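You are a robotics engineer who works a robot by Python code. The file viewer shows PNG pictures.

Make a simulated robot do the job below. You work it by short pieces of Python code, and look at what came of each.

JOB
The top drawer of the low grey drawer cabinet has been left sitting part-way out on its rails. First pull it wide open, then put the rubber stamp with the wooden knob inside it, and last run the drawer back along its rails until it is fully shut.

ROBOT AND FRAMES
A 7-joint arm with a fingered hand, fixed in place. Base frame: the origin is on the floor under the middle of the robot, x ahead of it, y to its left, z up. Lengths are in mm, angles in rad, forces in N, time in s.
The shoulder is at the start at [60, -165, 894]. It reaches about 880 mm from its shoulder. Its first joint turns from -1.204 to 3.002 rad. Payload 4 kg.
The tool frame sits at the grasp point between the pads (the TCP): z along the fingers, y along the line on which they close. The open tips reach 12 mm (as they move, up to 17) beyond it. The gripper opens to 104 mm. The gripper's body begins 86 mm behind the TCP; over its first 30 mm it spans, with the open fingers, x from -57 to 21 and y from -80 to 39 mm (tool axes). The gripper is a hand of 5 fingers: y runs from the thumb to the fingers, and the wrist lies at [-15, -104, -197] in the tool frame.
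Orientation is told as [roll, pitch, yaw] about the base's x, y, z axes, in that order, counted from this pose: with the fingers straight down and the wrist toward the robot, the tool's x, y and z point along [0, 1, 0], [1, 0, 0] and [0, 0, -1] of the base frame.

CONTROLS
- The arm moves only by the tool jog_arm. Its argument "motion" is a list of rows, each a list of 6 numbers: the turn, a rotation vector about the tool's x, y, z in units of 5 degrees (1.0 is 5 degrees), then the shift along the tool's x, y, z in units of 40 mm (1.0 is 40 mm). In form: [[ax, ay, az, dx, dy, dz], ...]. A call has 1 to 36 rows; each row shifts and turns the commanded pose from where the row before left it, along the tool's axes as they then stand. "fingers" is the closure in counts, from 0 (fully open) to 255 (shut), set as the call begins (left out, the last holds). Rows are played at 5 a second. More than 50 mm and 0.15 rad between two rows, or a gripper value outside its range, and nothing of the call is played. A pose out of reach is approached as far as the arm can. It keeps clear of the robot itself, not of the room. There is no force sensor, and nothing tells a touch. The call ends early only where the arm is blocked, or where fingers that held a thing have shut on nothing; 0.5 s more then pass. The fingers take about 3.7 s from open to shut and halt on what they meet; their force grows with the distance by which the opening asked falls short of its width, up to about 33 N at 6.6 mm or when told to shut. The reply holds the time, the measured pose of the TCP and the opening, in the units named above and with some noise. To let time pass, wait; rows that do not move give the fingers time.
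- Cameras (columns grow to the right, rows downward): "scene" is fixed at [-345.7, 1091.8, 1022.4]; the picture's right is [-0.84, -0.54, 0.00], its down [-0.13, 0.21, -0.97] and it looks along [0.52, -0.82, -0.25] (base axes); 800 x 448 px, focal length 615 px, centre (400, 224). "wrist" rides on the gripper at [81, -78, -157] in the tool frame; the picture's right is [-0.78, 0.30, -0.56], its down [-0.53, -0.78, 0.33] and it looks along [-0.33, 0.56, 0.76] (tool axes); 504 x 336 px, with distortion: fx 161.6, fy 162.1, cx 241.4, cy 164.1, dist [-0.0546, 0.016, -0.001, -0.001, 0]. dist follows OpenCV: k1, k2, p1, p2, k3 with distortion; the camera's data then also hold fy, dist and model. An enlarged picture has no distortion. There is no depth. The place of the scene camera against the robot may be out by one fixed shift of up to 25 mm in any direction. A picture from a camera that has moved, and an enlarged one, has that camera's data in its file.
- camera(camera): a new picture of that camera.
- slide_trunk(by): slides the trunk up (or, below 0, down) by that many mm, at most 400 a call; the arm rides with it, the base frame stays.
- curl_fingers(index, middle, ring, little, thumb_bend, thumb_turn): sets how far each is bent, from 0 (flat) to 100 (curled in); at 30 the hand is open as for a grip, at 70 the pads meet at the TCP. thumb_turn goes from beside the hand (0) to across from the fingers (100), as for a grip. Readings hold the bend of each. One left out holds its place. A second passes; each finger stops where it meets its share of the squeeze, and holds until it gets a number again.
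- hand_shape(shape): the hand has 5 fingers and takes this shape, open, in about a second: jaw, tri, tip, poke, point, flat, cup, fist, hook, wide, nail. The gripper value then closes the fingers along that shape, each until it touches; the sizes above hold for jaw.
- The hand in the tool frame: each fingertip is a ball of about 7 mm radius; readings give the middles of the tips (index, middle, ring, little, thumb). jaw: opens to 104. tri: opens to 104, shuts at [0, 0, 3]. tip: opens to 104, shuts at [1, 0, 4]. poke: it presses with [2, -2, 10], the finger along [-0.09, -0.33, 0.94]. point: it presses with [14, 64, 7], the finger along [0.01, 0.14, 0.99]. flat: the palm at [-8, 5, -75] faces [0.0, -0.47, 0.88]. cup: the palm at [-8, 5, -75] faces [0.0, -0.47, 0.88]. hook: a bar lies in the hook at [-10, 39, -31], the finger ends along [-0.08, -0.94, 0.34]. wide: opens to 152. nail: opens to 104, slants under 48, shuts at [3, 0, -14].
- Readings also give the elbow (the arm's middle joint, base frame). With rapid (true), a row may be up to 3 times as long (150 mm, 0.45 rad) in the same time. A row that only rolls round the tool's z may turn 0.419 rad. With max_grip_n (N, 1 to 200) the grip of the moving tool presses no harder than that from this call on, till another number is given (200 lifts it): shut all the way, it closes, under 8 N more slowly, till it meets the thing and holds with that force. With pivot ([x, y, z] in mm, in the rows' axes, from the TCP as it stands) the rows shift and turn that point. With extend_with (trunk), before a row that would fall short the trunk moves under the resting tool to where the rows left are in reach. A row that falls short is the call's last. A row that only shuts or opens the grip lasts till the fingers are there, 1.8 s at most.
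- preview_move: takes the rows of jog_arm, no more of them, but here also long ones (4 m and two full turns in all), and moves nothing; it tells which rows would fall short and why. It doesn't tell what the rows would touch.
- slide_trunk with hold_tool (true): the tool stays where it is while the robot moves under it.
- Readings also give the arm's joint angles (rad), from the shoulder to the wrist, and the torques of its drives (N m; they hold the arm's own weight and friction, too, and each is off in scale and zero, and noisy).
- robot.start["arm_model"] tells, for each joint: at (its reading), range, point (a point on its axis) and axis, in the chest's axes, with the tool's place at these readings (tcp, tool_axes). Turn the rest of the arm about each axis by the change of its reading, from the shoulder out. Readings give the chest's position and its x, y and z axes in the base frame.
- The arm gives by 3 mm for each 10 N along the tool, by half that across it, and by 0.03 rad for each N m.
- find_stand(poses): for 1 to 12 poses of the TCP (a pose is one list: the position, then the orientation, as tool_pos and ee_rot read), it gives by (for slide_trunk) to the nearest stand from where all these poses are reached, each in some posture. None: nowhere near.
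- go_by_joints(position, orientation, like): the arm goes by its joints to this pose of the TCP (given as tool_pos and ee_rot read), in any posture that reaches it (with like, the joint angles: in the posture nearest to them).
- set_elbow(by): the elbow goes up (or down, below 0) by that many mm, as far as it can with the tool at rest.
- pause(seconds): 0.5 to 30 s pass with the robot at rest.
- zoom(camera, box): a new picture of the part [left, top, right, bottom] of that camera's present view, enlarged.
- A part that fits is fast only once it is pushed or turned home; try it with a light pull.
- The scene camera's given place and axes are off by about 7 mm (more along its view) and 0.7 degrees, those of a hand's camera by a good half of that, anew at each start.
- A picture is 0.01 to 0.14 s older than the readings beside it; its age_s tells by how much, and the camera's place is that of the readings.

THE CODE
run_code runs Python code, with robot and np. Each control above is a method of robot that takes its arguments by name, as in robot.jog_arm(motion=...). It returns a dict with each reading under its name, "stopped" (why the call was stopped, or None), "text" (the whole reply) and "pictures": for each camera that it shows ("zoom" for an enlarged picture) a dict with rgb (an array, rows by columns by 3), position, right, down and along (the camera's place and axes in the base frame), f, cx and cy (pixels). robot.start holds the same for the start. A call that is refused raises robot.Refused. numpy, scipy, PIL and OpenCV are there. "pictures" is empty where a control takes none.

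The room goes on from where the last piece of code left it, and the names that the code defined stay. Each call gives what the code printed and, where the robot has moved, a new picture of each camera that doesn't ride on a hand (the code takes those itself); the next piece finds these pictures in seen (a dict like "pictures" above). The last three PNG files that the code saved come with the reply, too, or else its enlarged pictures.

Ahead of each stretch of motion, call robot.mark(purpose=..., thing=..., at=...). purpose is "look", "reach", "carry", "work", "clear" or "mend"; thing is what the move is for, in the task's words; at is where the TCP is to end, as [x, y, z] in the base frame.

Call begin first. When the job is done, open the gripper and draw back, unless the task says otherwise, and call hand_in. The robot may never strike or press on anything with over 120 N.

Request:
begin()

```text
The code runs in /workdir/runs/start0.
time_s: 0.0
tool_pos: [411.1, 168.8, 951.5]
ee_rot: [0.0, 0.001, -0.001]
grip_width: 103.7
shape: jaw
bend: [30.0, 30.0, 30.0, 30.0, 30.0, 97.0]
fingertips: [[5.6, 57.3, 2.6], [-11.5, 59.4, 4.9], [-28.3, 58.4, 0.0], [-43.4, 56.3, -19.3], [0.0, -58.4, 2.0]]
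joint angles: [2.171, 0.04, -1.354, 1.656, -1.599, 1.787, -1.532]
joint torques: [13.56, 4.4, 6.27, -3.09, -0.73, 0.1, 0.09]
elbow: [340.4, -159.2, 1089.8]
trunk travel left (down, up): [-389.0, 521.0]
chest position: [1.5, -0.2, 893.0]
chest axes: [[1.0, -0.0002, -0.0023], [0.0002, 1.0, 0.0005], [0.0023, -0.0005, 1.0]]
at 0 s; pictures: scene
```

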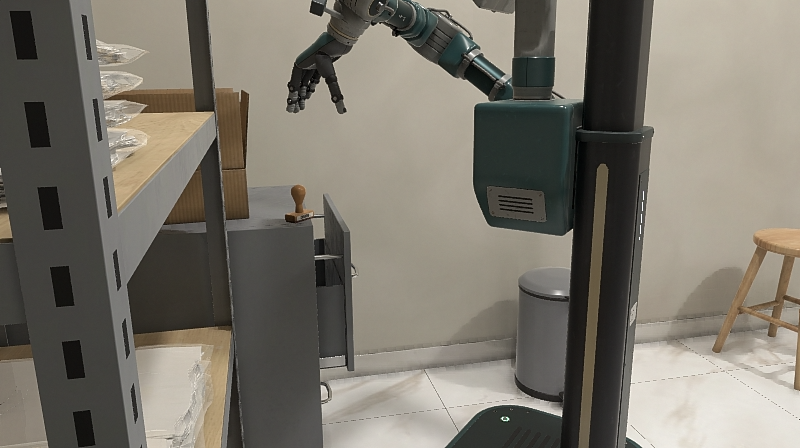

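```python
import numpy as np, json
from PIL import Image
s=robot.start
for k,v in s.items():
    if k not in('pictures',): print(k, v)
p=s['pictures']['scene']
print({k:v for k,v in p.items() if k!='rgb'})
w=robot.camera(camera='wrist')
print(w['text'])
pw=w['pictures']['wrist']
print({k:v for k,v in pw.items() if k!='rgb'})
Image.fromarray(pw['rgb']).resize((1512,1008),Image.LANCZOS).save('w0.png')
z=robot.zoom(camera='scene',box=[220,160,420,448])
print({k:v for k,v in z['pictures']['zoom'].items() if k!='rgb'}, z['pictures']['zoom']['rgb'].shape)
Image.fromarray(z['pictures']['zoom']['rgb']).save('z0.png')
```

```text
stopped None
text time_s: 0.0
tool_pos: [411.1, 168.8, 951.5]
ee_rot: [0.0, 0.001, -0.001]
grip_width: 103.7
shape: jaw
bend: [30.0, 30.0, 30.0, 30.0, 30.0, 97.0]
fingertips: [[5.6, 57.3, 2.6], [-11.5, 59.4, 4.9], [-28.3, 58.4, 0.0], [-43.4, 56.3, -19.3], [0.0, -58.4, 2.0]]
joint angles: [2.171, 0.04, -1.354, 1.656, -1.599, 1.787, -1.532]
joint torques: [13.56, 4.4, 6.27, -3.09, -0.73, 0.1, 0.09]
elbow: [340.4, -159.2, 1089.8]
trunk travel left (down, up): [-389.0, 521.0]
chest position: [1.5, -0.2, 893.0]
chest axes: [[1.0, -0.0002, -0.0023], [0.0002, 1.0, 0.0005], [0.0023, -0.0005, 1.0]]
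time_s 0.0
tool_pos [411.1, 168.8, 951.5]
ee_rot [0.0, 0.001, -0.001]
grip_width 103.7
shape jaw
bend [30.0, 30.0, 30.0, 30.0, 30.0, 97.0]
fingertips [[5.6, 57.3, 2.6], [-11.5, 59.4, 4.9], [-28.3, 58.4, 0.0], [-43.4, 56.3, -19.3], [0.0, -58.4, 2.0]]
joint angles [2.171, 0.04, -1.354, 1.656, -1.599, 1.787, -1.532]
joint torques [13.56, 4.4, 6.27, -3.09, -0.73, 0.1, 0.09]
elbow [340.4, -159.2, 1089.8]
trunk travel left (down, up) [-389.0, 521.0]
chest position [1.5, -0.2, 893.0]
chest axes [[1.0, -0.0002, -0.0023], [0.0002, 1.0, 0.0005], [0.0023, -0.0005, 1.0]]
arm_model {'at': [2.17032, 0.03979, -1.35507, 1.65719, -1.59959, 1.78774, -1.5324], 'range': [[-1.15192, 2.96706], [-0.40143, 2.56563], [-2.56563, 2.56563], [0.03491, 2.51327], [-2.86234, 2.86234], [-2.00713, 2.00713], [-3.00197, 3.00197]], 'point': [[58.0, -94.5, 0.1], [58.0, -164.5, 0.1], [142.0, -168.6, 57.8], [336.2, -158.4, 196.4], [336.1, -57.6, 223.3], [301.3, 154.8, 255.5], [334.5, 154.7, 211.7]], 'axis': [[0.0, -1.0, 0.0005], [0.5662, -0.0004, -0.8243], [0.8236, -0.0395, 0.5658], [-0.5601, -0.2134, 0.8005], [-0.1599, 0.9759, 0.1484], [-0.7964, -0.0387, -0.6035], [0.6039, -0.0004, -0.797]], 'slides': [False, False, False, False, False, False, False], 'tcp': [406.3, 169.7, 58.6], 'tool_axes': [[0.0, 1.0, -0.0005], [1.0, 0.0, 0.0027], [0.0027, -0.0005, -1.0]]}
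{'position': array([-345.7, 1091.8, 1022.4]), 'right': array([-0.8433, -0.5374,  0.    ]), 'down': array([-0.1323,  0.2076, -0.9692]), 'along': array([ 0.5209, -0.8174, -0.2462]), 'f': 615.4, 'cx': 400.0, 'cy': 224.0, 'age_s': 0.114}
taken
{'position': array([ 332.6,  248.8, 1107.1]), 'right': array([ 0.2972, -0.7768,  0.5551]), 'down': array([-0.7765, -0.535 , -0.333 ]), 'along': array([ 0.5556, -0.3321, -0.7622]), 'f': 161.6, 'cx': 241.4, 'cy': 164.1, 'fy': 162.1, 'dist': array([-0.0546,  0.016 , -0.001 , -0.001 ,  0.    ]), 'model': 'radial', 'age_s': 0.028}
{'position': array([-345.7, 1091.8, 1022.4]), 'right': array([-0.8433, -0.5374,  0.    ]), 'down': array([-0.1323,  0.2076, -0.9692]), 'along': array([ 0.5209, -0.8174, -0.2462]), 'f': 957.3, 'cx': 524.4, 'cy': 99.6, 'age_s': 0.114} (448, 800, 3)
at 0 s; pictures: w0.png, z0.png
```

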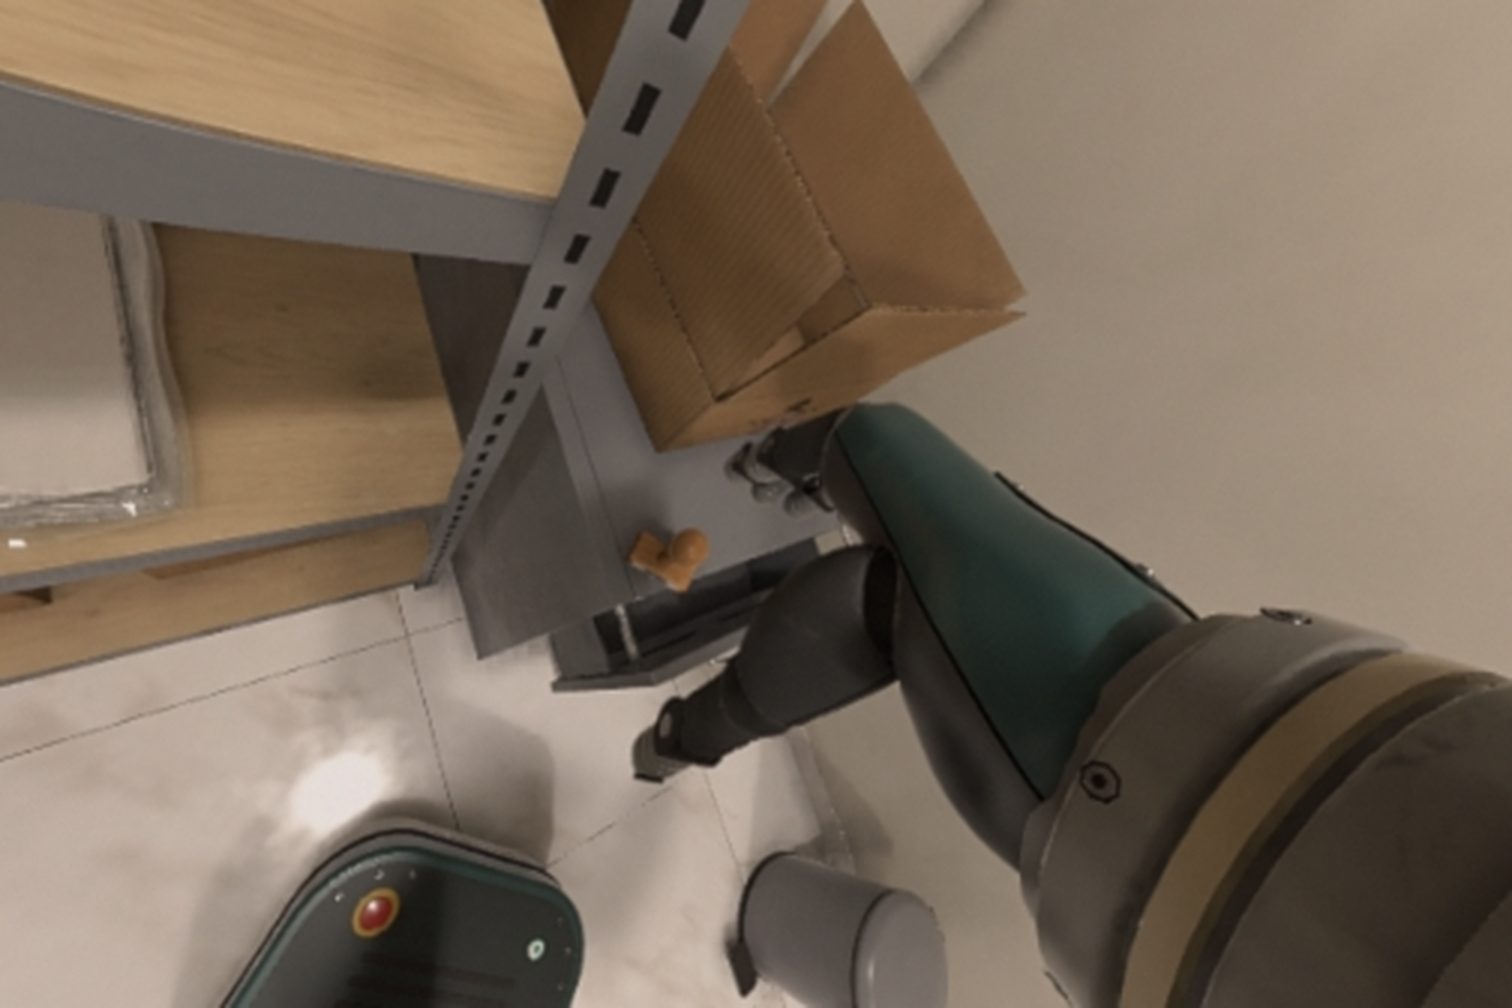

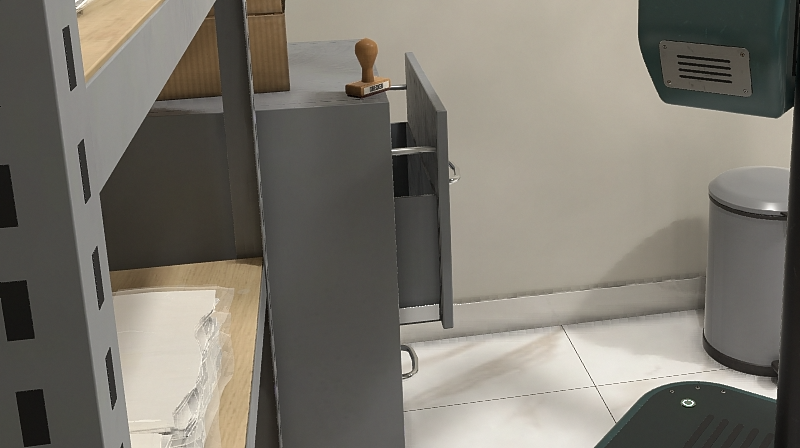

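```python
def zm(cam,box,name):
    z=robot.zoom(camera=cam,box=box)['pictures']['zoom']
    Image.fromarray(z['rgb']).save(name)
    print(name,{k:v for k,v in z.items() if k!='rgb'},z['rgb'].shape)
    return z
zA=zm('scene',[250,170,383,245],'zA.png')
zB=zm('scene',[280,230,413,305],'zB.png')
zC=zm('scene',[270,335,403,410],'zC.png')
```

```text
zA.png {'position': array([-345.7, 1091.8, 1022.4]), 'right': array([-0.8433, -0.5374,  0.    ]), 'down': array([-0.1323,  0.2076, -0.9692]), 'along': array([ 0.5209, -0.8174, -0.2462]), 'f': 3676.2, 'cx': 898.8, 'cy': 322.6, 'age_s': 0.114} (448, 800, 3)
zB.png {'position': array([-345.7, 1091.8, 1022.4]), 'right': array([-0.8433, -0.5374,  0.    ]), 'down': array([-0.1323,  0.2076, -0.9692]), 'along': array([ 0.5209, -0.8174, -0.2462]), 'f': 3676.2, 'cx': 719.6, 'cy': -35.8, 'age_s': 0.114} (448, 800, 3)
zC.png {'position': array([-345.7, 1091.8, 1022.4]), 'right': array([-0.8433, -0.5374,  0.    ]), 'down': array([-0.1323,  0.2076, -0.9692]), 'along': array([ 0.5209, -0.8174, -0.2462]), 'f': 3676.2, 'cx': 779.3, 'cy': -663.0, 'age_s': 0.114} (448, 800, 3)
at 0 s; pictures: zA.png, zB.png, zC.png
```

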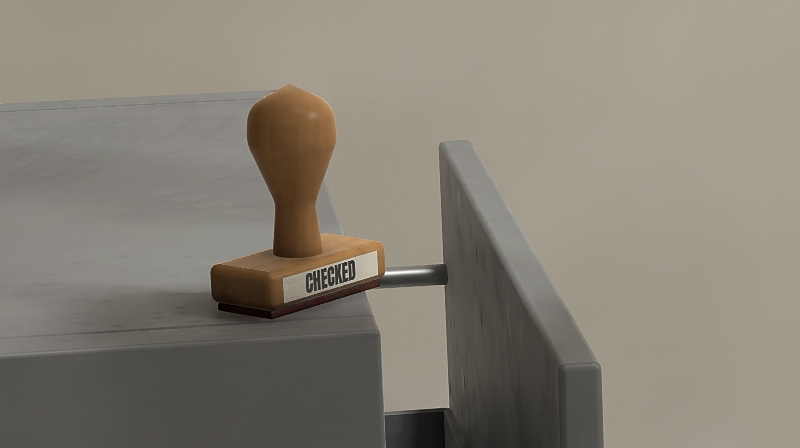

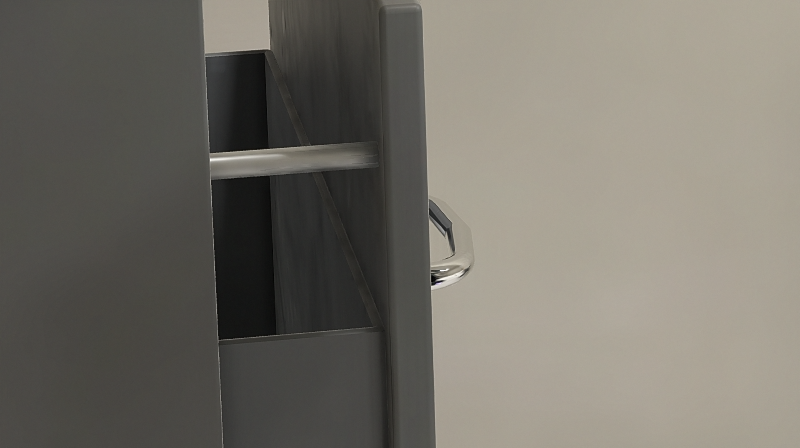

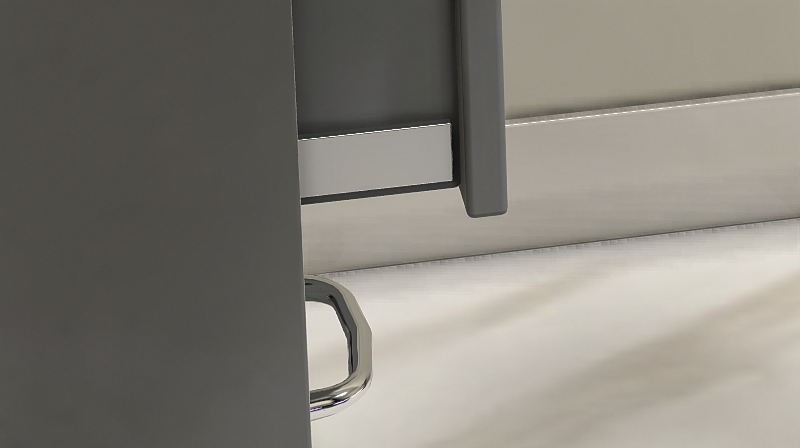

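```python
wA=zm('wrist',[170,160,290,240],'wA.png')
wB=zm('wrist',[130,90,370,250],'wB.png')
for n in ('wA','wB'):
    im=Image.open(n+'.png'); im.resize((im.width*3,im.height*3),Image.LANCZOS).save(n+'.png')
```

```text
wA.png {'position': array([ 332.6,  248.8, 1107.1]), 'right': array([ 0.2972, -0.7768,  0.5551]), 'down': array([-0.7765, -0.535 , -0.333 ]), 'along': array([ 0.5556, -0.3321, -0.7622]), 'f': 658.5, 'cx': 299.4, 'cy': 16.6, 'age_s': 0.028} (332, 504, 3)
wB.png {'position': array([ 332.6,  248.8, 1107.1]), 'right': array([ 0.2972, -0.7768,  0.5551]), 'down': array([-0.7765, -0.535 , -0.333 ]), 'along': array([ 0.5556, -0.3321, -0.7622]), 'f': 322.7, 'cx': 232.7, 'cy': 152.9, 'age_s': 0.028} (332, 504, 3)
at 0 s; pictures: wA.png, wB.png
```

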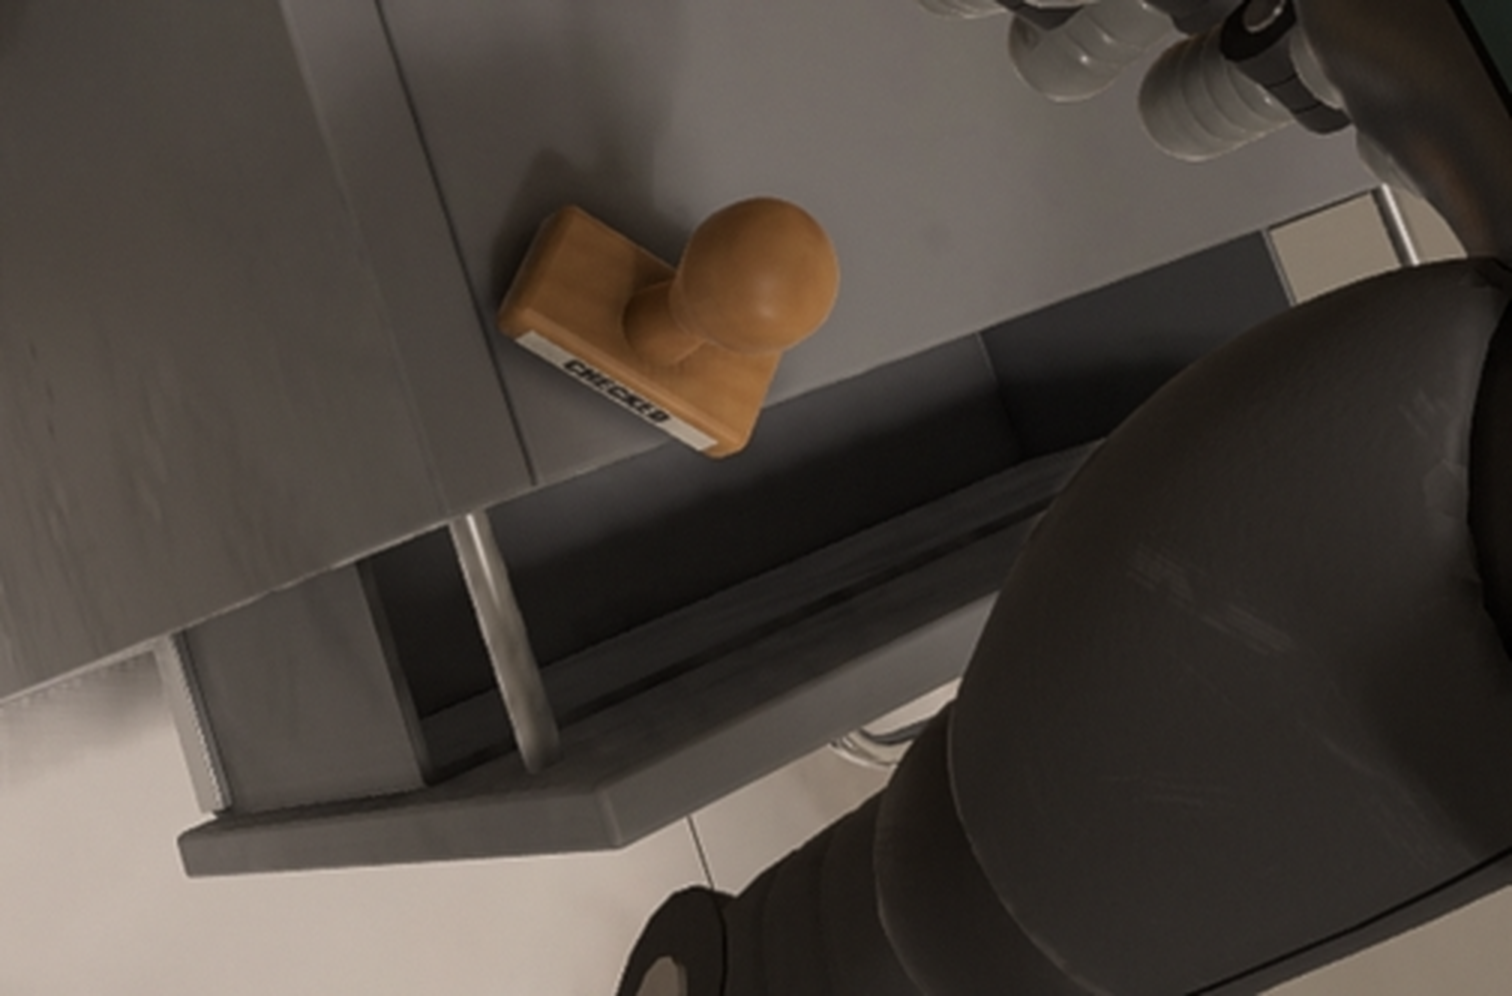

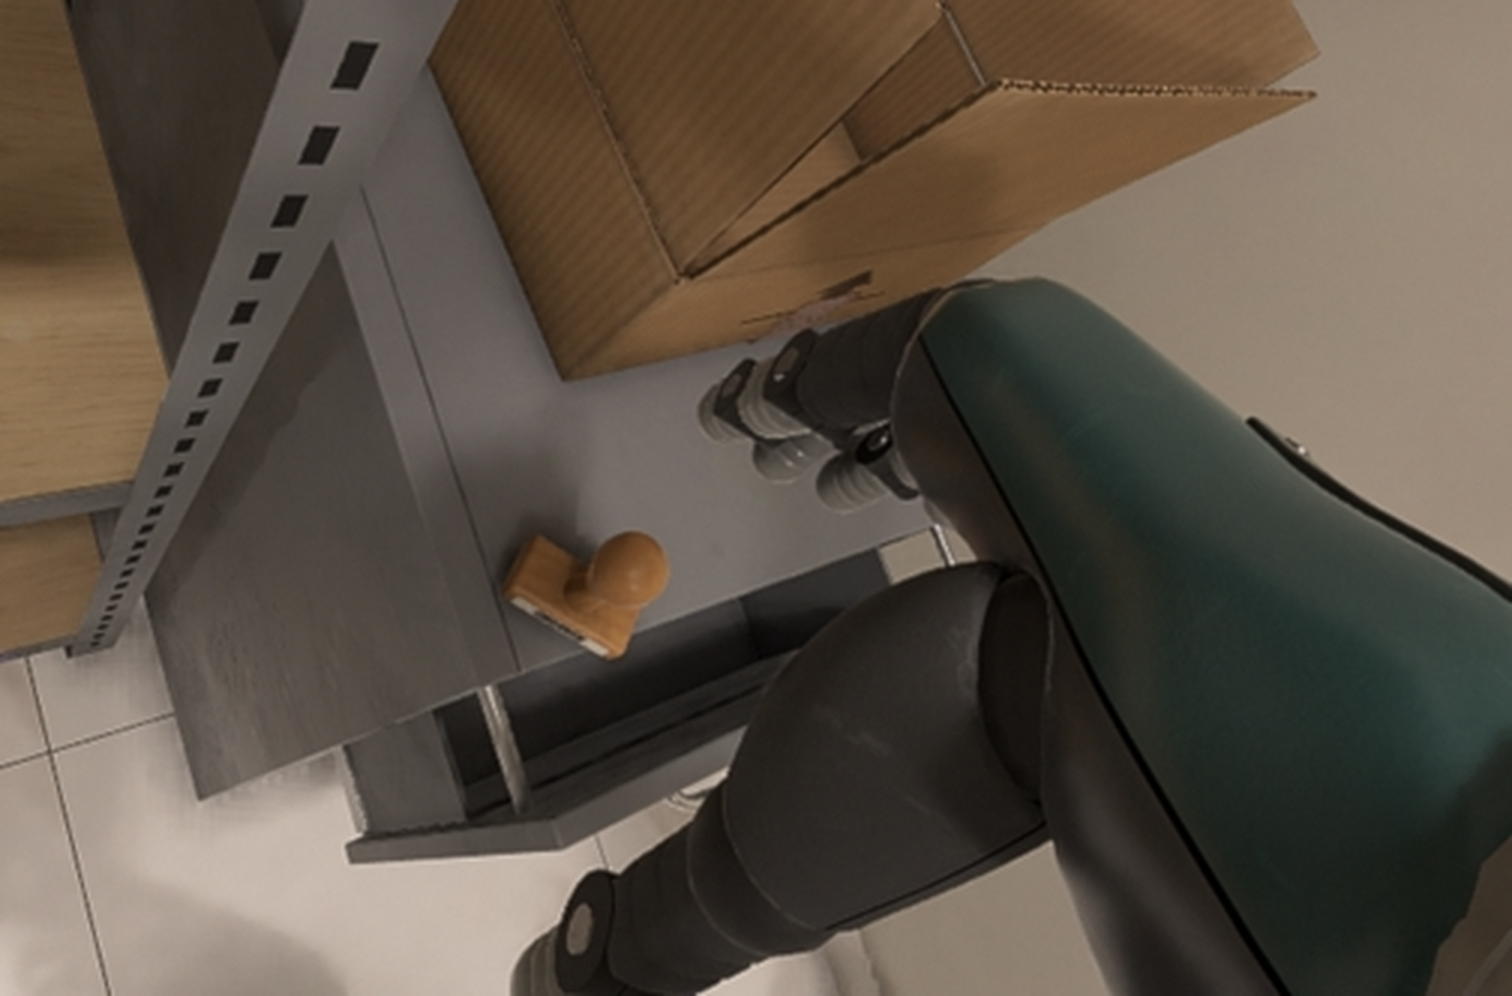

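```python
import cv2
from scipy.spatial.transform import Rotation as Rot
def ray(p,u,v):
    if 'dist' in p and p.get('dist') is not None:
        K=np.array([[p['f'],0,p['cx']],[0,p['fy'],p['cy']],[0,0,1]])
        x,y=cv2.undistortPointsIter(np.array([[[u,v]]],float),K,np.array(p['dist']),None,None,(3,100,1e-9))[0,0]
    else:
        x=(u-p['cx'])/p['f']; y=(v-p['cy'])/p['f']
    d=np.array(p['along'])+x*np.array(p['right'])+y*np.array(p['down'])
    return np.array(p['position'],float),d/np.linalg.norm(d)
def tri(*rays):
    A=np.zeros((3,3));b=np.zeros(3)
    for o,d in rays:
        M=np.eye(3)-np.outer(d,d);A+=M;b+=M@o
    X=np.linalg.solve(A,b)
    return X,[round(float(np.linalg.norm(np.cross(X-o,d))),1) for o,d in rays]
def proj(p,X):
    d=np.array(X,float)-p['position']
    x=d@p['right']/(d@p['along']);y=d@p['down']/(d@p['along'])
    if 'dist' in p:
        k1,k2,p1,p2,k3=p['dist'];r2=x*x+y*y;c=1+k1*r2+k2*r2*r2+k3*r2**3
        x,y=x*c+2*p1*x*y+p2*(r2+2*x*x),y*c+p1*(r2+2*y*y)+2*p2*x*y
        return np.array([p['cx']+p['f']*x,p['cy']+p['fy']*y])
    return np.array([p['cx']+p['f']*x,p['cy']+p['f']*y])
def onz(r,z):
    o,d=r;return o+d*(z-o[2])/d[2]
np.set_printoptions(precision=3,suppress=True)
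F={'front top outer':((zA,600,366),(wA,622,848)),
'front top inner':((zA,560,366),(wA,598,788)),
'front bot outer':((zC,507,213),(wA,187,877)),
'front bot inner':((zC,468,216),(wA,178,835)),
'cab top corner':((zA,380,333),(wA,447,518)),
'knob':((zA,291,130),(wA,757,273)),
'rod':((zB,380,153),(wA,540,762)),
'side top':((zB,382,331),(wA,425,785)),
'far rod at cab':((zA,385,277),(wA,1385,200)),
}
for k,(a,b) in F.items():
    print(k,*tri(ray(a[0],a[1],a[2]),ray(b[0],b[1]/3,b[2]/3)))
print('cab floor',onz(ray(wB,198/3,800/3),0))
print('box corner',*tri(ray(z['pictures']['zoom'],290,90),ray(wB,563/3,380/3)))
zH=zm('scene',[250,45,383,120],'zH.png')
R0=np.array([[0,1,0],[1,0,0],[0,0,-1.]]).T
def Rof(rpy): return Rot.from_euler('xyz',rpy).as_matrix()@R0
for t in s['fingertips']:
    X=np.array(s['tool_pos'])+Rof(s['ee_rot'])@t
    print(X,proj(zH,X),proj(wB,X)*3)
```

```text
front top outer [426.844  63.22  681.883] [9.2, 9.2]
front top inner [435.961  74.32  682.842] [9.5, 9.5]
front bot outer [423.065  64.601 353.05 ] [7.8, 7.8]
front bot inner [434.083  74.168 352.817] [8.1, 8.1]
cab top corner [466.444 136.99  703.089] [9.1, 9.1]
knob [522.141 116.728 764.94 ] [9.1, 9.1]
rod [447.559  64.855 623.396] [7.7, 7.7]
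side top [444.975  67.801 555.685] [8.8, 8.8]
far rod at cab [ 749.631 -172.75   624.485] [6.2, 6.2]
cab floor [454.402 135.433   0.   ]
box corner [627.715 163.092 701.999] [7.7, 7.7]
zH.png {'position': array([-345.7, 1091.8, 1022.4]), 'right': array([-0.843, -0.537,  0.   ]), 'down': array([-0.132,  0.208, -0.969]), 'along': array([ 0.521, -0.817, -0.246]), 'f': 3676.2, 'cx': 898.8, 'cy': 1069.2, 'age_s': 0.114} (448, 800, 3)
[468.403 174.343 948.843] [302.114 369.556] [743.481 402.068]
[470.484 157.241 946.541] [332.47  373.757] [795.064 439.219]
[469.472 140.442 951.442] [367.822 356.174] [859.447 473.494]
[467.376 125.344 970.744] [400.258 295.302] [963.519 488.659]
[352.698 168.858 949.558] [597.977 378.696] [579.202 947.212]
at 0 s; pictures: zH.png
```

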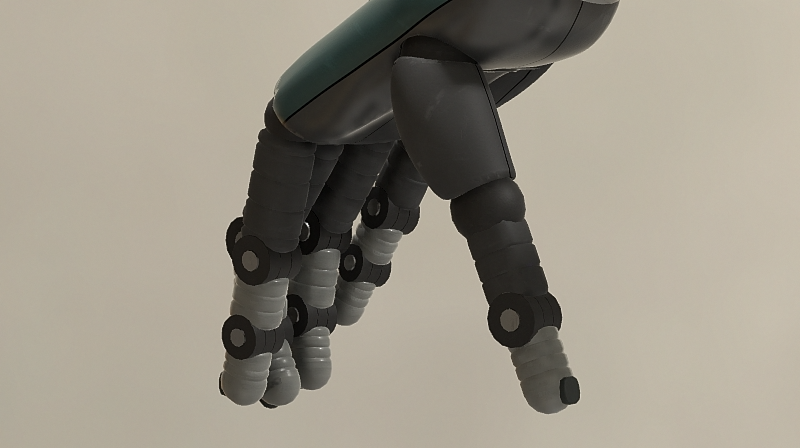

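```python
def zm3(box,name):
    z=robot.zoom(camera='wrist',box=box)['pictures']['zoom']
    im=Image.fromarray(z['rgb']); im.resize((im.width*3,im.height*3),Image.LANCZOS).save(name)
    print(name,z['f'],z['cx'],z['cy'],z['rgb'].shape)
    return z
wC=zm3([220,130,304,186],'wC.png')
wD=zm3([175,212,259,268],'wD.png')
for t in s['fingertips']:
    X=np.array(s['tool_pos'])+Rof(s['ee_rot'])@t
    print(X,proj(wC,X)*3,proj(wD,X)*3)
zR=zm('scene',[260,0,680,240],'zR.png')
```

```text
wC.png 950.1 128.9 201.7 (332, 504, 3)
wD.png 914.7 393.8 -272.0 (332, 504, 3)
[468.403 174.343 948.843] [520.312 438.362] [1310.033 -976.526]
[470.484 157.241 946.541] [672.183 547.744] [1456.246 -871.219]
[469.472 140.442 951.442] [861.741 648.658] [1638.742 -774.065]
[467.376 125.344 970.744] [1168.153  693.306] [1933.737 -731.081]
[352.698 168.858 949.558] [  36.637 2043.388] [844.38  568.698]
zR.png {'position': array([-345.7, 1091.8, 1022.4]), 'right': array([-0.843, -0.537,  0.   ]), 'down': array([-0.132,  0.208, -0.969]), 'along': array([ 0.521, -0.817, -0.246]), 'f': 1148.8, 'cx': 269.3, 'cy': 418.1, 'age_s': 0.114} (448, 800, 3)
at 0 s; pictures: wC.png, wD.png, zR.png
```

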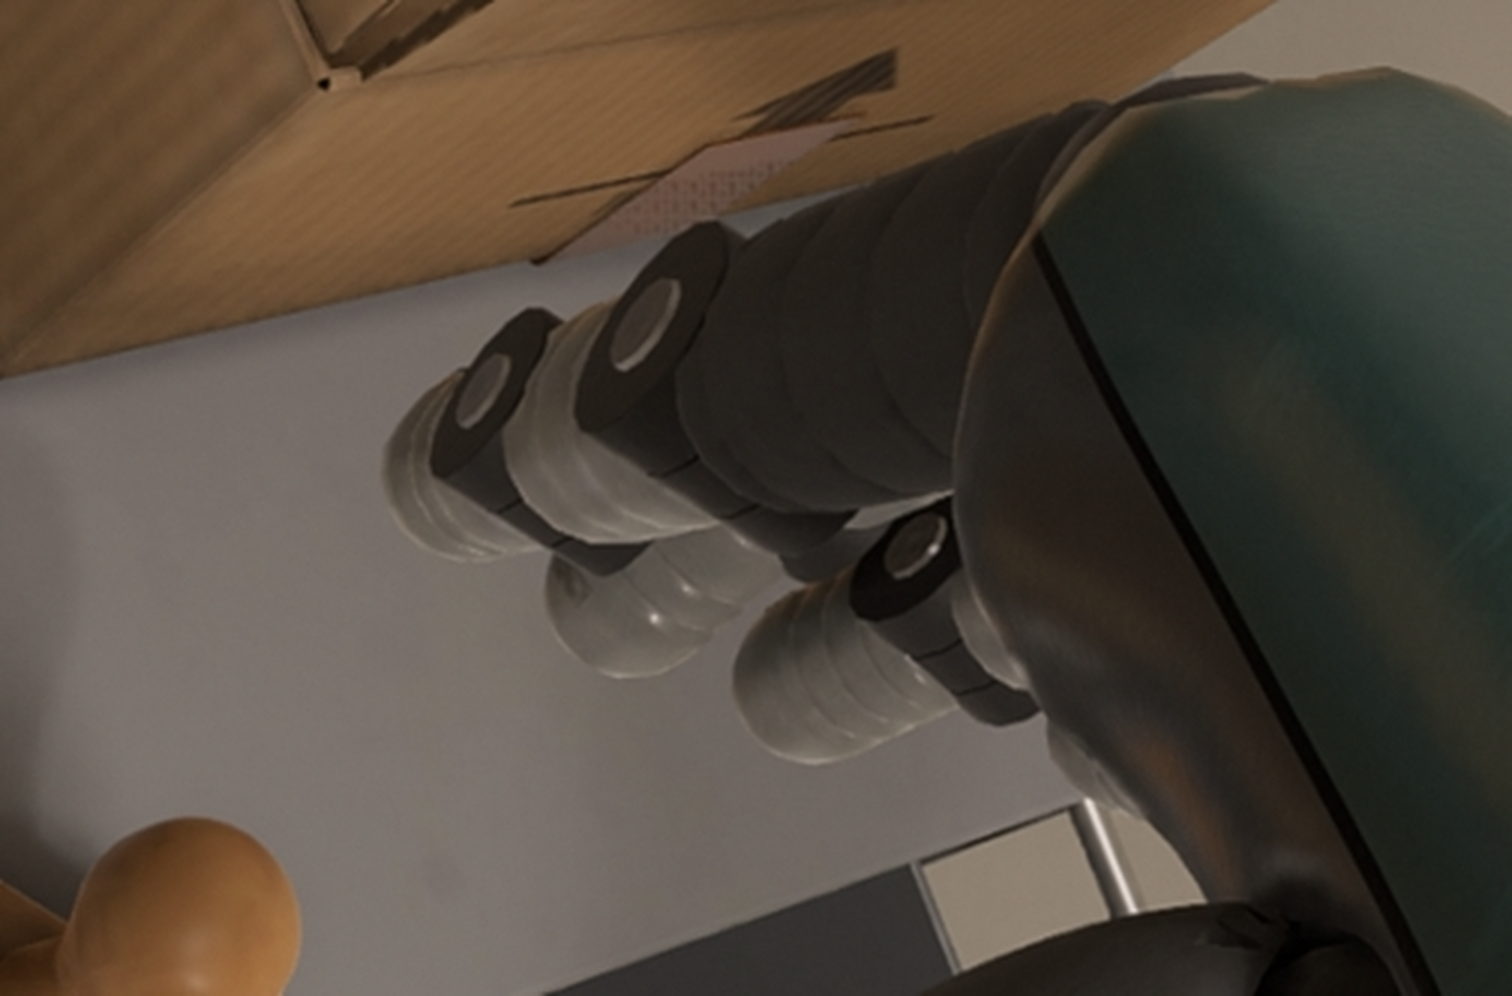

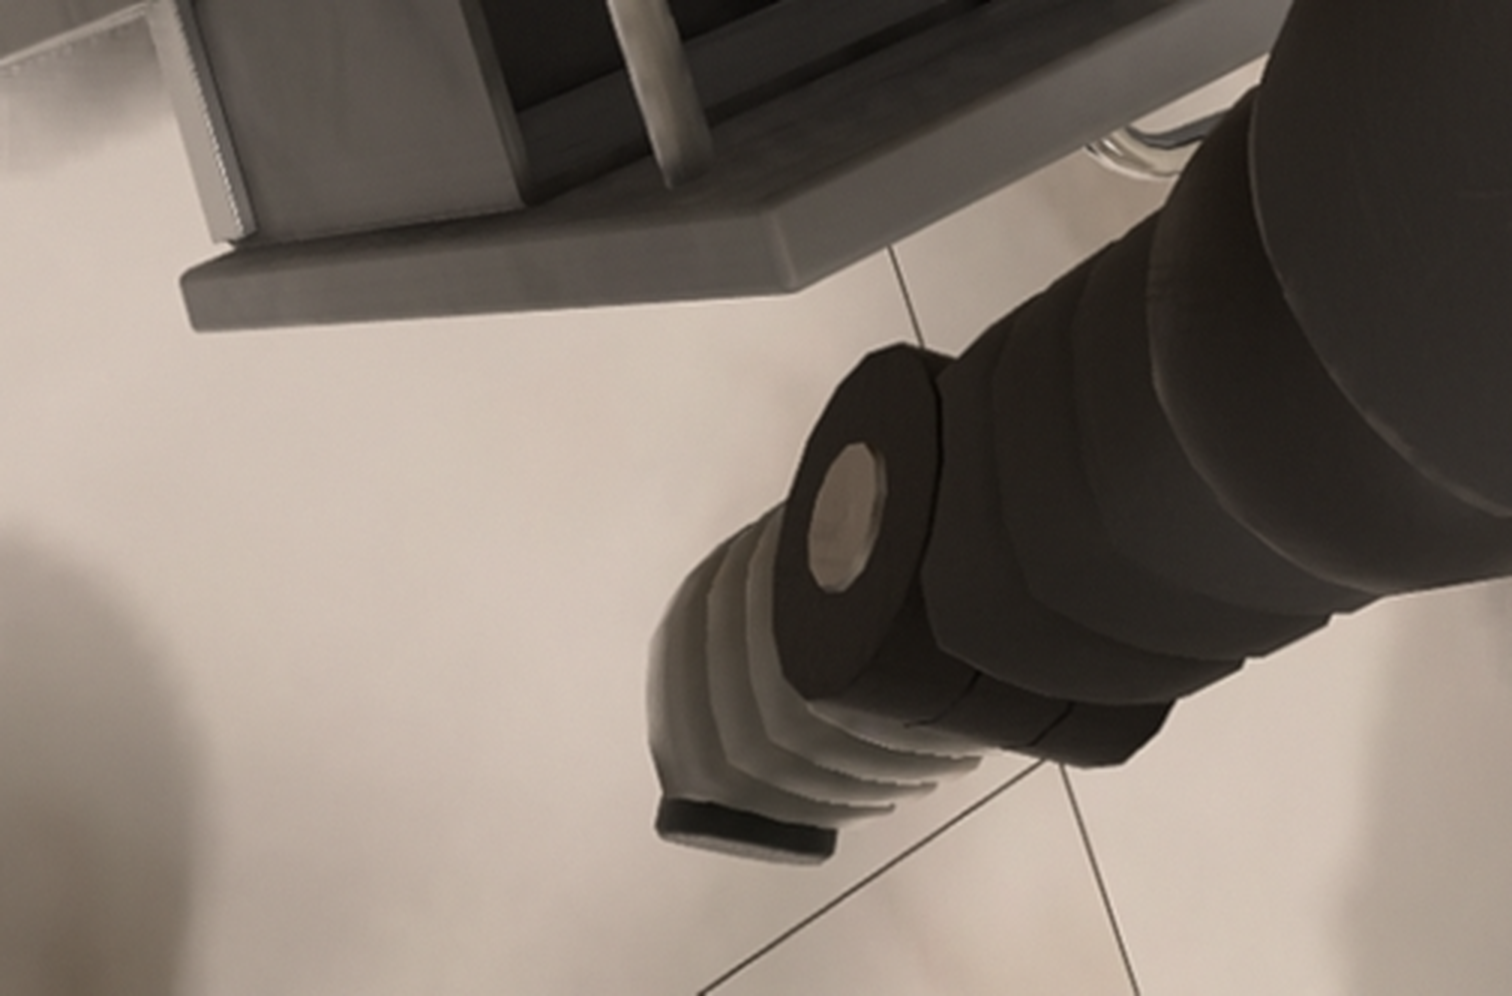

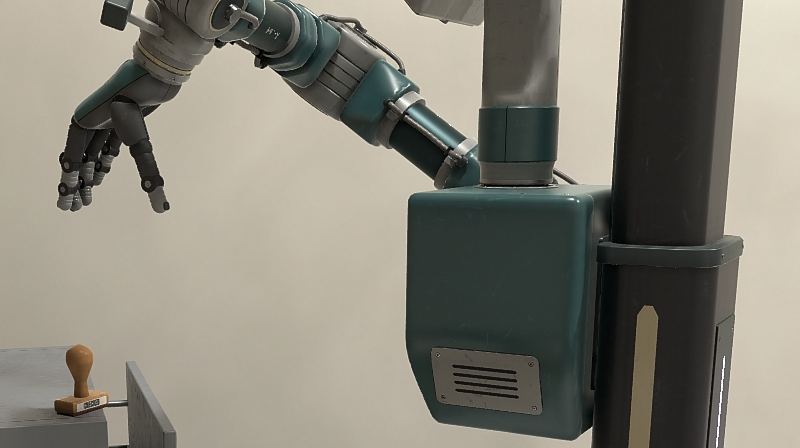

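```python
from scipy.optimize import least_squares
def corr(p,c):
    # c: shift (right,down,along) mm, rotvec in camera axes
    M=np.array([p['right'],p['down'],p['along']]).T
    q={k:v for k,v in p.items()}
    q['position']=np.array(p['position'])+M@c[:3]
    M2=M@Rot.from_rotvec(c[3:6]).as_matrix()
    q['right'],q['down'],q['along']=M2.T
    return q
z0=z['pictures']['zoom']
tips=[np.array(s['tool_pos'])+Rof(s['ee_rot'])@t for t in s['fingertips']]
names=['x','y','yaw','H','a','b','d','t','h1','h0','kx','ky','kz','bx','by','l1','l2','l3','l4','l5','l6','l7','W','rw','rz','l8']
init=dict(x=460,y=125,yaw=np.radians(222),H=703,a=20,b=400,d=60,t=16,h1=682,h0=353,kx=515,ky=110,kz=765,bx=620,by=155,l1=-130,l2=-300,l3=200,l4=300,l5=-130,l6=-20,l7=-300,W=420,rw=40,rz=623,l8=400)
def model(P):
    o=np.array([np.cos(P['yaw']),np.sin(P['yaw']),0]);w=np.array([-o[1],o[0],0])
    return lambda a,b,c: np.array([P['x'],P['y'],0])+a*w+b*o+np.array([0,0,c])
def obs(P):
    C=model(P);g=P
    S=[(zA,C(0,0,g['H']),380,333,2),(zA,C(g['a'],g['d']+g['t'],g['h1']),601,363,2),(zA,C(g['a'],g['d'],g['h1']),559,365,2),
       (zA,C(g['b'],g['d']+g['t'],g['h1']),470,140,2),(zA,C(g['b'],g['d'],g['h1']),439,142,2),
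       (zC,C(g['a'],g['d']+g['t'],g['h0']),508,213,2),(zC,C(g['a'],g['d'],g['h0']),468,218,2),
       (zA,np.array([g['kx'],g['ky'],g['kz']]),291,130,3),(z0,np.array([g['bx'],g['by'],g['H']]),290,91,1),
       (zA,C(0,g['l1'],g['H']),0,357,2),(zA,C(g['l3'],0,g['H']),328,190,2),(zA,C(g['W'],g['l5'],g['H']),0,104,2),(zA,C(g['W'],g['l6'],g['H']),270,90,2),
       (zC,C(0,0,g['l8']),311,447,2),
       (zH,tips[0],245,384,4),(zH,tips[1],279,386,4),(zH,tips[2],312,370,4),(zH,tips[3],347,308,5),(zH,tips[4],545,391,6)]
    Wd=[(wA,C(0,0,g['H']),447,518,5),(wB,C(0,0,0),198,800,3),(wD,C(g['a'],g['d']+g['t'],g['h1']),797,292,5),(wD,C(g['a'],g['d'],g['h1']),765,205,5),
        (wD,C(g['a'],g['d']+g['t'],g['h0']),193,332,4),(wD,C(g['a'],g['d'],g['h0']),178,273,5),(wA,np.array([g['kx'],g['ky'],g['kz']]),759,275,6),
        (wB,np.array([g['bx'],g['by'],g['H']]),563,380,3),(wB,C(0,g['l2'],g['H']),333,240,4),(wA,C(g['l4'],0,g['H']),1265,228,4),
        (wB,C(0,g['l7'],0),146,597,3),
        (wC,tips[0],470,475,20),(wC,tips[1],628,596,15),(wC,tips[2],815,682,15)]
    return S,Wd
def res(v):
    P=dict(zip(names,v[12:]));cs,cw=v[:6],v[6:12]
    S,Wd=obs(P);r=[]
    for p_,X,u,vv,sg in S: r+=list((proj(corr(p_,cs),X)-[u,vv])/sg)
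    for p_,X,u,vv,sg in Wd: r+=list((proj(corr(p_,cw),X)*3-[u,vv])/sg)
    r+=list(cs[:3]/13)+list(cs[3:]/0.008)+list(cw[:3]/2.7)+list(cw[3:]/0.0045)
    return np.array(r)
sol=least_squares(res,np.r_[np.zeros(12),[init[n] for n in names]],x_scale='jac')
cs,cw=sol.x[:6],sol.x[6:12];P=dict(zip(names,sol.x[12:]))
sd=np.sqrt(np.diag(np.linalg.inv(sol.jac.T@sol.jac)))
print(cs,cw,sol.cost);print({n:(round(P[n],3),round(e,3)) for n,e in zip(names,sd[12:])},np.degrees(P['yaw']))
print(sol.fun)
C=model(P)
eo=np.array([np.cos(P['yaw']),np.sin(P['yaw']),0]);ew=np.array([-eo[1],eo[0],0])
def toC(X): 
    d=np.array(X)-C(0,0,0);return np.array([d@ew,d@eo,d[2]])
for k,(a,b) in F.items():
    X,e=tri(ray(corr(a[0],cs),a[1],a[2]),ray(corr(b[0],cw),b[1]/3,b[2]/3));print(k,X,toC(X),e)
X,e=tri(ray(corr(zB,cs),455,270),ray(corr(wD,cw),1140/3,158/3));print('handle bend',X,toC(X),e)
print('scene cam',toC(corr(zB,cs)['position']),'shoulder',toC([60,-165,894]),'chest',toC([0,0,0]))
```

```text
Traceback (most recent call last):
  File "code6", line 42, in <module>
    sd=np.sqrt(np.diag(np.linalg.inv(sol.jac.T@sol.jac)))
                       ~~~~~~~~~~~~~^^^^^^^^^^^^^^^^^^^
numpy.linalg.LinAlgError: Singular matrix
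at 0 s; pictures: none, as the robot has not moved
```

```python
sd=np.sqrt(np.diag(np.linalg.inv(sol.jac.T@sol.jac+1e-9*np.eye(len(sol.x)))))
print(cs,cw,sol.cost);print({n:(round(float(P[n]),3),round(float(e),3)) for n,e in zip(names,sd[12:])},np.degrees(P['yaw']))
print(sol.fun)
C=model(P)
eo=np.array([np.cos(P['yaw']),np.sin(P['yaw']),0]);ew=np.array([-eo[1],eo[0],0])
def toC(X): 
    d=np.array(X)-C(0,0,0);return np.array([d@ew,d@eo,d[2]])
for k,(a,b) in F.items():
    X,e=tri(ray(corr(a[0],cs),a[1],a[2]),ray(corr(b[0],cw),b[1]/3,b[2]/3));print(k,X,toC(X),e)
X,e=tri(ray(corr(zB,cs),455,270),ray(corr(wD,cw),1140/3,158/3));print('handle bend',X,toC(X),e)
print('scene cam',toC(corr(zB,cs)['position']),'shoulder',toC([60,-165,894]),'chest',toC([0,0,0]))
```

```text
[11.632 -4.751  1.059 -0.002  0.003  0.01 ] [ 2.351 -2.363  0.812  0.003  0.005 -0.   ] 6.099755113764713
{'x': (463.549, 1.445), 'y': (129.955, 1.545), 'yaw': (3.928, 0.005), 'H': (707.153, 2.277), 'a': (25.519, 1.4), 'b': (443.67, 11.358), 'd': (65.753, 0.802), 't': (14.916, 0.539), 'h1': (684.087, 2.69), 'h0': (351.204, 5.605), 'kx': (517.936, 1.965), 'ky': (109.921, 1.917), 'kz': (770.192, 2.204), 'bx': (623.248, 2.599), 'by': (156.234, 1.884), 'l1': (-129.379, 1.337), 'l2': (-216.075, 2.624), 'l3': (241.663, 7.678), 'l4': (270.069, 3.038), 'l5': (-133.104, 2.066), 'l6': (-9.488, 1.311), 'l7': (-209.755, 3.431), 'W': (472.689, 13.888), 'rw': (41730.069, 31622.777), 'rz': (10954.279, 31622.777), 'l8': (277.322, 6.097)} 225.07864672662618
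[ 0.242 -0.377 -0.051 -0.247  0.462  0.121  0.27   0.035 -0.14  -0.117
 -0.629  0.2    0.11  -0.066  0.103  0.01  -0.573  0.861 -0.011 -0.171
 -0.111  0.041 -0.007 -0.135  0.007  0.137  0.066 -0.003  0.518 -0.035
 -0.248  0.397  0.4   -0.128 -0.27   0.022 -0.529 -0.025 -0.429  0.035
  0.294 -0.097 -0.444  0.574  0.015 -0.512  0.474 -0.071  0.017 -0.016
 -0.023 -0.118  0.357  0.644  0.326 -0.103 -0.092 -0.259 -0.189  0.05
  0.269  0.049  0.052 -0.756  0.262  0.252  0.895 -0.365  0.081 -0.196
  0.376  1.282  0.871 -0.875  0.301  0.588  1.168 -0.086]
front top outer [425.589  53.832 682.446] [ 26.875  80.705 682.446] [0.2, 0.2]
front top inner [434.569  65.302 683.928] [ 25.133  66.243 683.928] [0.5, 0.5]
front bot outer [424.194  55.111 351.684] [ 24.983  80.785 351.684] [0.1, 0.1]
front bot inner [435.216  64.839 351.827] [ 25.919  66.114 351.827] [0.4, 0.4]
cab top corner [464.005 129.472 706.701] [  0.663   0.02  706.701] [0.1, 0.1]
knob [517.79  110.372 770.286] [ 52.236 -24.436 770.286] [0.1, 0.1]
rod [446.556  55.847 624.391] [ 40.298  64.474 624.391] [1.1, 1.1]
side top [444.504  58.729 556.289] [ 36.809  63.882 556.289] [0.2, 0.2]
far rod at cab [ 746.015 -180.046  629.339] [418.91   20.045 629.339] [16.1, 16.1]
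handle bend [521.362 -91.56  521.994] [197.355 116.026 521.994] [0.7, 0.7]
scene cam [-1252.591   -97.79   1026.744] shoulder [-77.466 493.811 894.   ] chest [-236.462  419.346    0.   ]
at 0 s; pictures: none, as the robot has not moved
```

```python
from PIL import ImageDraw
def onplane(r,axis,val):
    o,d=r;oc=toC(o);dc=np.array([d@ew,d@eo,d[2]]);return oc+dc*(val-oc[axis])/dc[axis]
cB=corr(zB,cs);cC=corr(zC,cs);cA=corr(zA,cs);c0=corr(z0,cs);cwB=corr(wB,cw);cwA=corr(wA,cw);cw0=corr(pw,cw);cS=corr(p,cs)
for zz in (516,520,524):
    print(zz,'near leg',onplane(ray(cB,431,277),2,zz),'far leg',onplane(ray(cB,429,208),2,zz),'bar near',onplane(ray(cB,462,255),2,zz),'bar far',onplane(ray(cB,460,230),2,zz))
for zz in (178,184,190):
    print(zz,'low near',onplane(ray(cC,311,404),2,zz),'far',onplane(ray(cC,306,289),2,zz),onplane(ray(cC,360,370),2,zz),onplane(ray(cC,359,330),2,zz))
# stamp base corners
for u,v in ((218,310),(272,319),(380,286)):
    print('stamp',onplane(ray(cA,u,v),2,P['H']))
for u,v in ((291,85),(247,125),(336,125),(275,203),(317,203),(297,252)):
    print('knob',onplane(ray(cA,u,v),0,52.2))
# drawer floor
print('floor at front inner wall',onplane(ray(corr(wD,cw),521/3,113/3),1,55),onplane(ray(cwA,1025/3,455/3),0,428))
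print('box bottom',onplane(ray(cC,455,186),0,36))
# cardboard box
print('box top corner',toC(tri(ray(cS,246,168),ray(cwB,681/3,279/3))[0]))
print('flap',toC(tri(ray(cS,249,93),ray(cwB,1000/3,82/3))[0]),tri(ray(cS,249,93),ray(cwB,1000/3,82/3))[1])
print('box edge',onplane(ray(corr(wC,cw),860/3,185/3),2,P['H']))
print('post foot',onplane(ray(cwB,95/3,655/3),2,0),onz(ray(cwB,95/3,655/3),0))
print('cab side far back on floor',onplane(ray(cw0,413/3,255/3),2,0))
im=Image.fromarray(zB['rgb']).crop((400,170,520,310)).resize((840,980),Image.LANCZOS);im.save('hb.png')
print(robot.preview_move(motion=[[0,0,0,0,0,1]]))
```

```text
516 near leg [208.004 106.599 516.   ] far leg [300.93  119.641 516.   ] bar near [233.107 123.783 516.   ] bar far [266.813 128.235 516.   ]
520 near leg [196.565 104.998 520.   ] far leg [288.763 117.938 520.   ] bar near [221.472 122.047 520.   ] bar far [254.914 126.465 520.   ]
524 near leg [185.126 103.398 524.   ] far leg [276.596 116.235 524.   ] bar near [209.836 120.312 524.   ] bar far [243.014 124.695 524.   ]
178 low near [201.082  16.518 178.   ] far [302.983  24.634 178.   ] [224.601  40.683 178.   ] [259.69   44.273 178.   ]
184 low near [190.806  15.71  184.   ] far [291.987  23.769 184.   ] [214.159  39.704 184.   ] [249.     43.269 184.   ]
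190 low near [180.529  14.902 190.   ] far [280.99   22.903 190.   ] [203.716  38.725 190.   ] [238.309  42.264 190.   ]
stamp [ 47.184 -53.68  707.153]
stamp [ 28.865 -35.674 707.153]
stamp [ 68.527   5.961 707.153]
knob [ 52.2   -23.523 786.544]
knob [ 52.2   -39.7   772.913]
knob [ 52.2    -8.344 771.239]
knob [ 52.2  -31.31 744.01]
knob [ 52.2   -16.432 743.142]
knob [ 52.2   -24.413 725.553]
floor at front inner wall [ 82.125  55.    452.718] [428.     57.24  371.336]
box bottom [ 36.     62.404 359.806]
box top corner [  91.633 -130.042  820.152]
flap [  97.93  -113.053  976.407] [0.2, 0.2]
box edge [ 336.095 -148.175  707.153]
post foot [ -54.019 -165.072    0.   ] [541.862 284.984   0.   ]
cab side far back on floor [  79.385 -971.834    0.   ]
{'stopped': None, 'text': 'every row is in reach\nfingertips at the last pose, as now bent (base frame): [[468.0, 175.0, 908.0], [469.0, 158.0, 907.0], [469.0, 141.0, 911.0], [467.0, 126.0, 930.0], [351.0, 169.0, 909.0]]', 'every row is in reach': '', 'fingertips at the last pose, as now bent (base frame)': [[468.0, 175.0, 908.0], [469.0, 158.0, 907.0], [469.0, 141.0, 911.0], [467.0, 126.0, 930.0], [351.0, 169.0, 909.0]], 'pictures': {}}
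at 0 s; pictures: scene, hb.png
```

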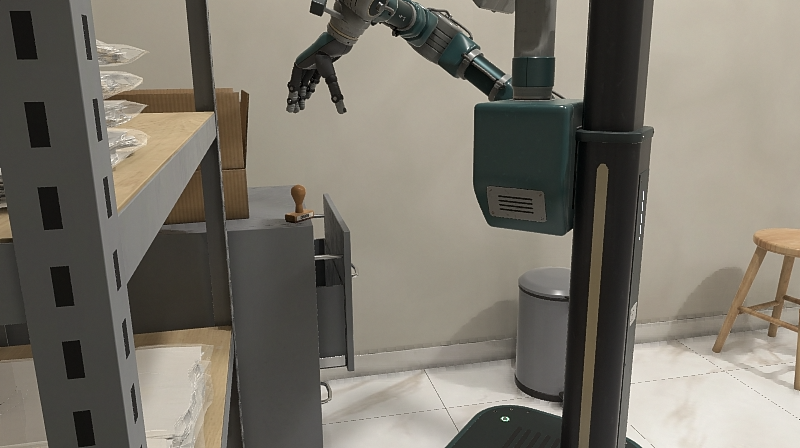

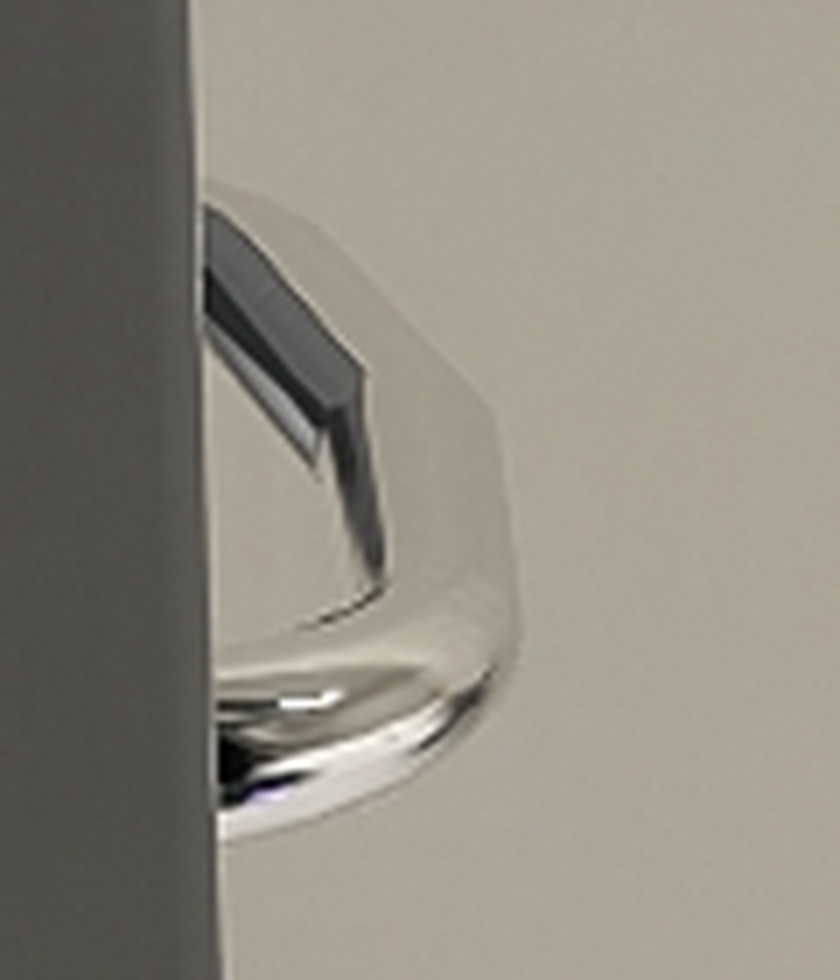

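```python
zL=zm('scene',[0,170,320,350],'zL.png')
im=Image.fromarray(zL['rgb']);d=ImageDraw.Draw(im)
cL=corr(zL,cs)
for o in range(0,-801,-100):
    for zz in (707,500):
        u,v=proj(cL,C(0,o,zz));d.ellipse([u-2,v-2,u+2,v+2],fill='red');d.text((u+3,v),str(o),fill='yellow')
im.resize((1600,896)).save('zL.png')
wE=zm3([100,0,352,168],'wE.png')
im=Image.open('wE.png');d=ImageDraw.Draw(im)
for o in range(0,-801,-100):
    for ww,zz in ((0,707),(0,0),(470,707)):
        u,v=proj(corr(wE,cw),C(ww,o,zz))*3;d.ellipse([u-3,v-3,u+3,v+3],fill='red');d.text((u+3,v),str(o),fill='yellow')
im.save('wE.png')
print('bin',toC(onz(ray(cS,540,400),0)),'wall',toC(onz(ray(cS,425,369),0)),toC(onz(ray(cS,700,335),0)))
```

```text
zL.png {'position': array([-345.7, 1091.8, 1022.4]), 'right': array([-0.843, -0.537,  0.   ]), 'down': array([-0.132,  0.208, -0.969]), 'along': array([ 0.521, -0.817, -0.246]), 'f': 1531.7, 'cx': 995.6, 'cy': 134.4, 'age_s': 0.114} (448, 800, 3)
wE.png 305.7 281.3 323.8 (332, 504, 3)
bin [356.613 715.352   0.   ] wall [643.068 415.915   0.   ] [ 654.703 1531.371    0.   ]
at 0 s; pictures: zL.png, wE.png
```

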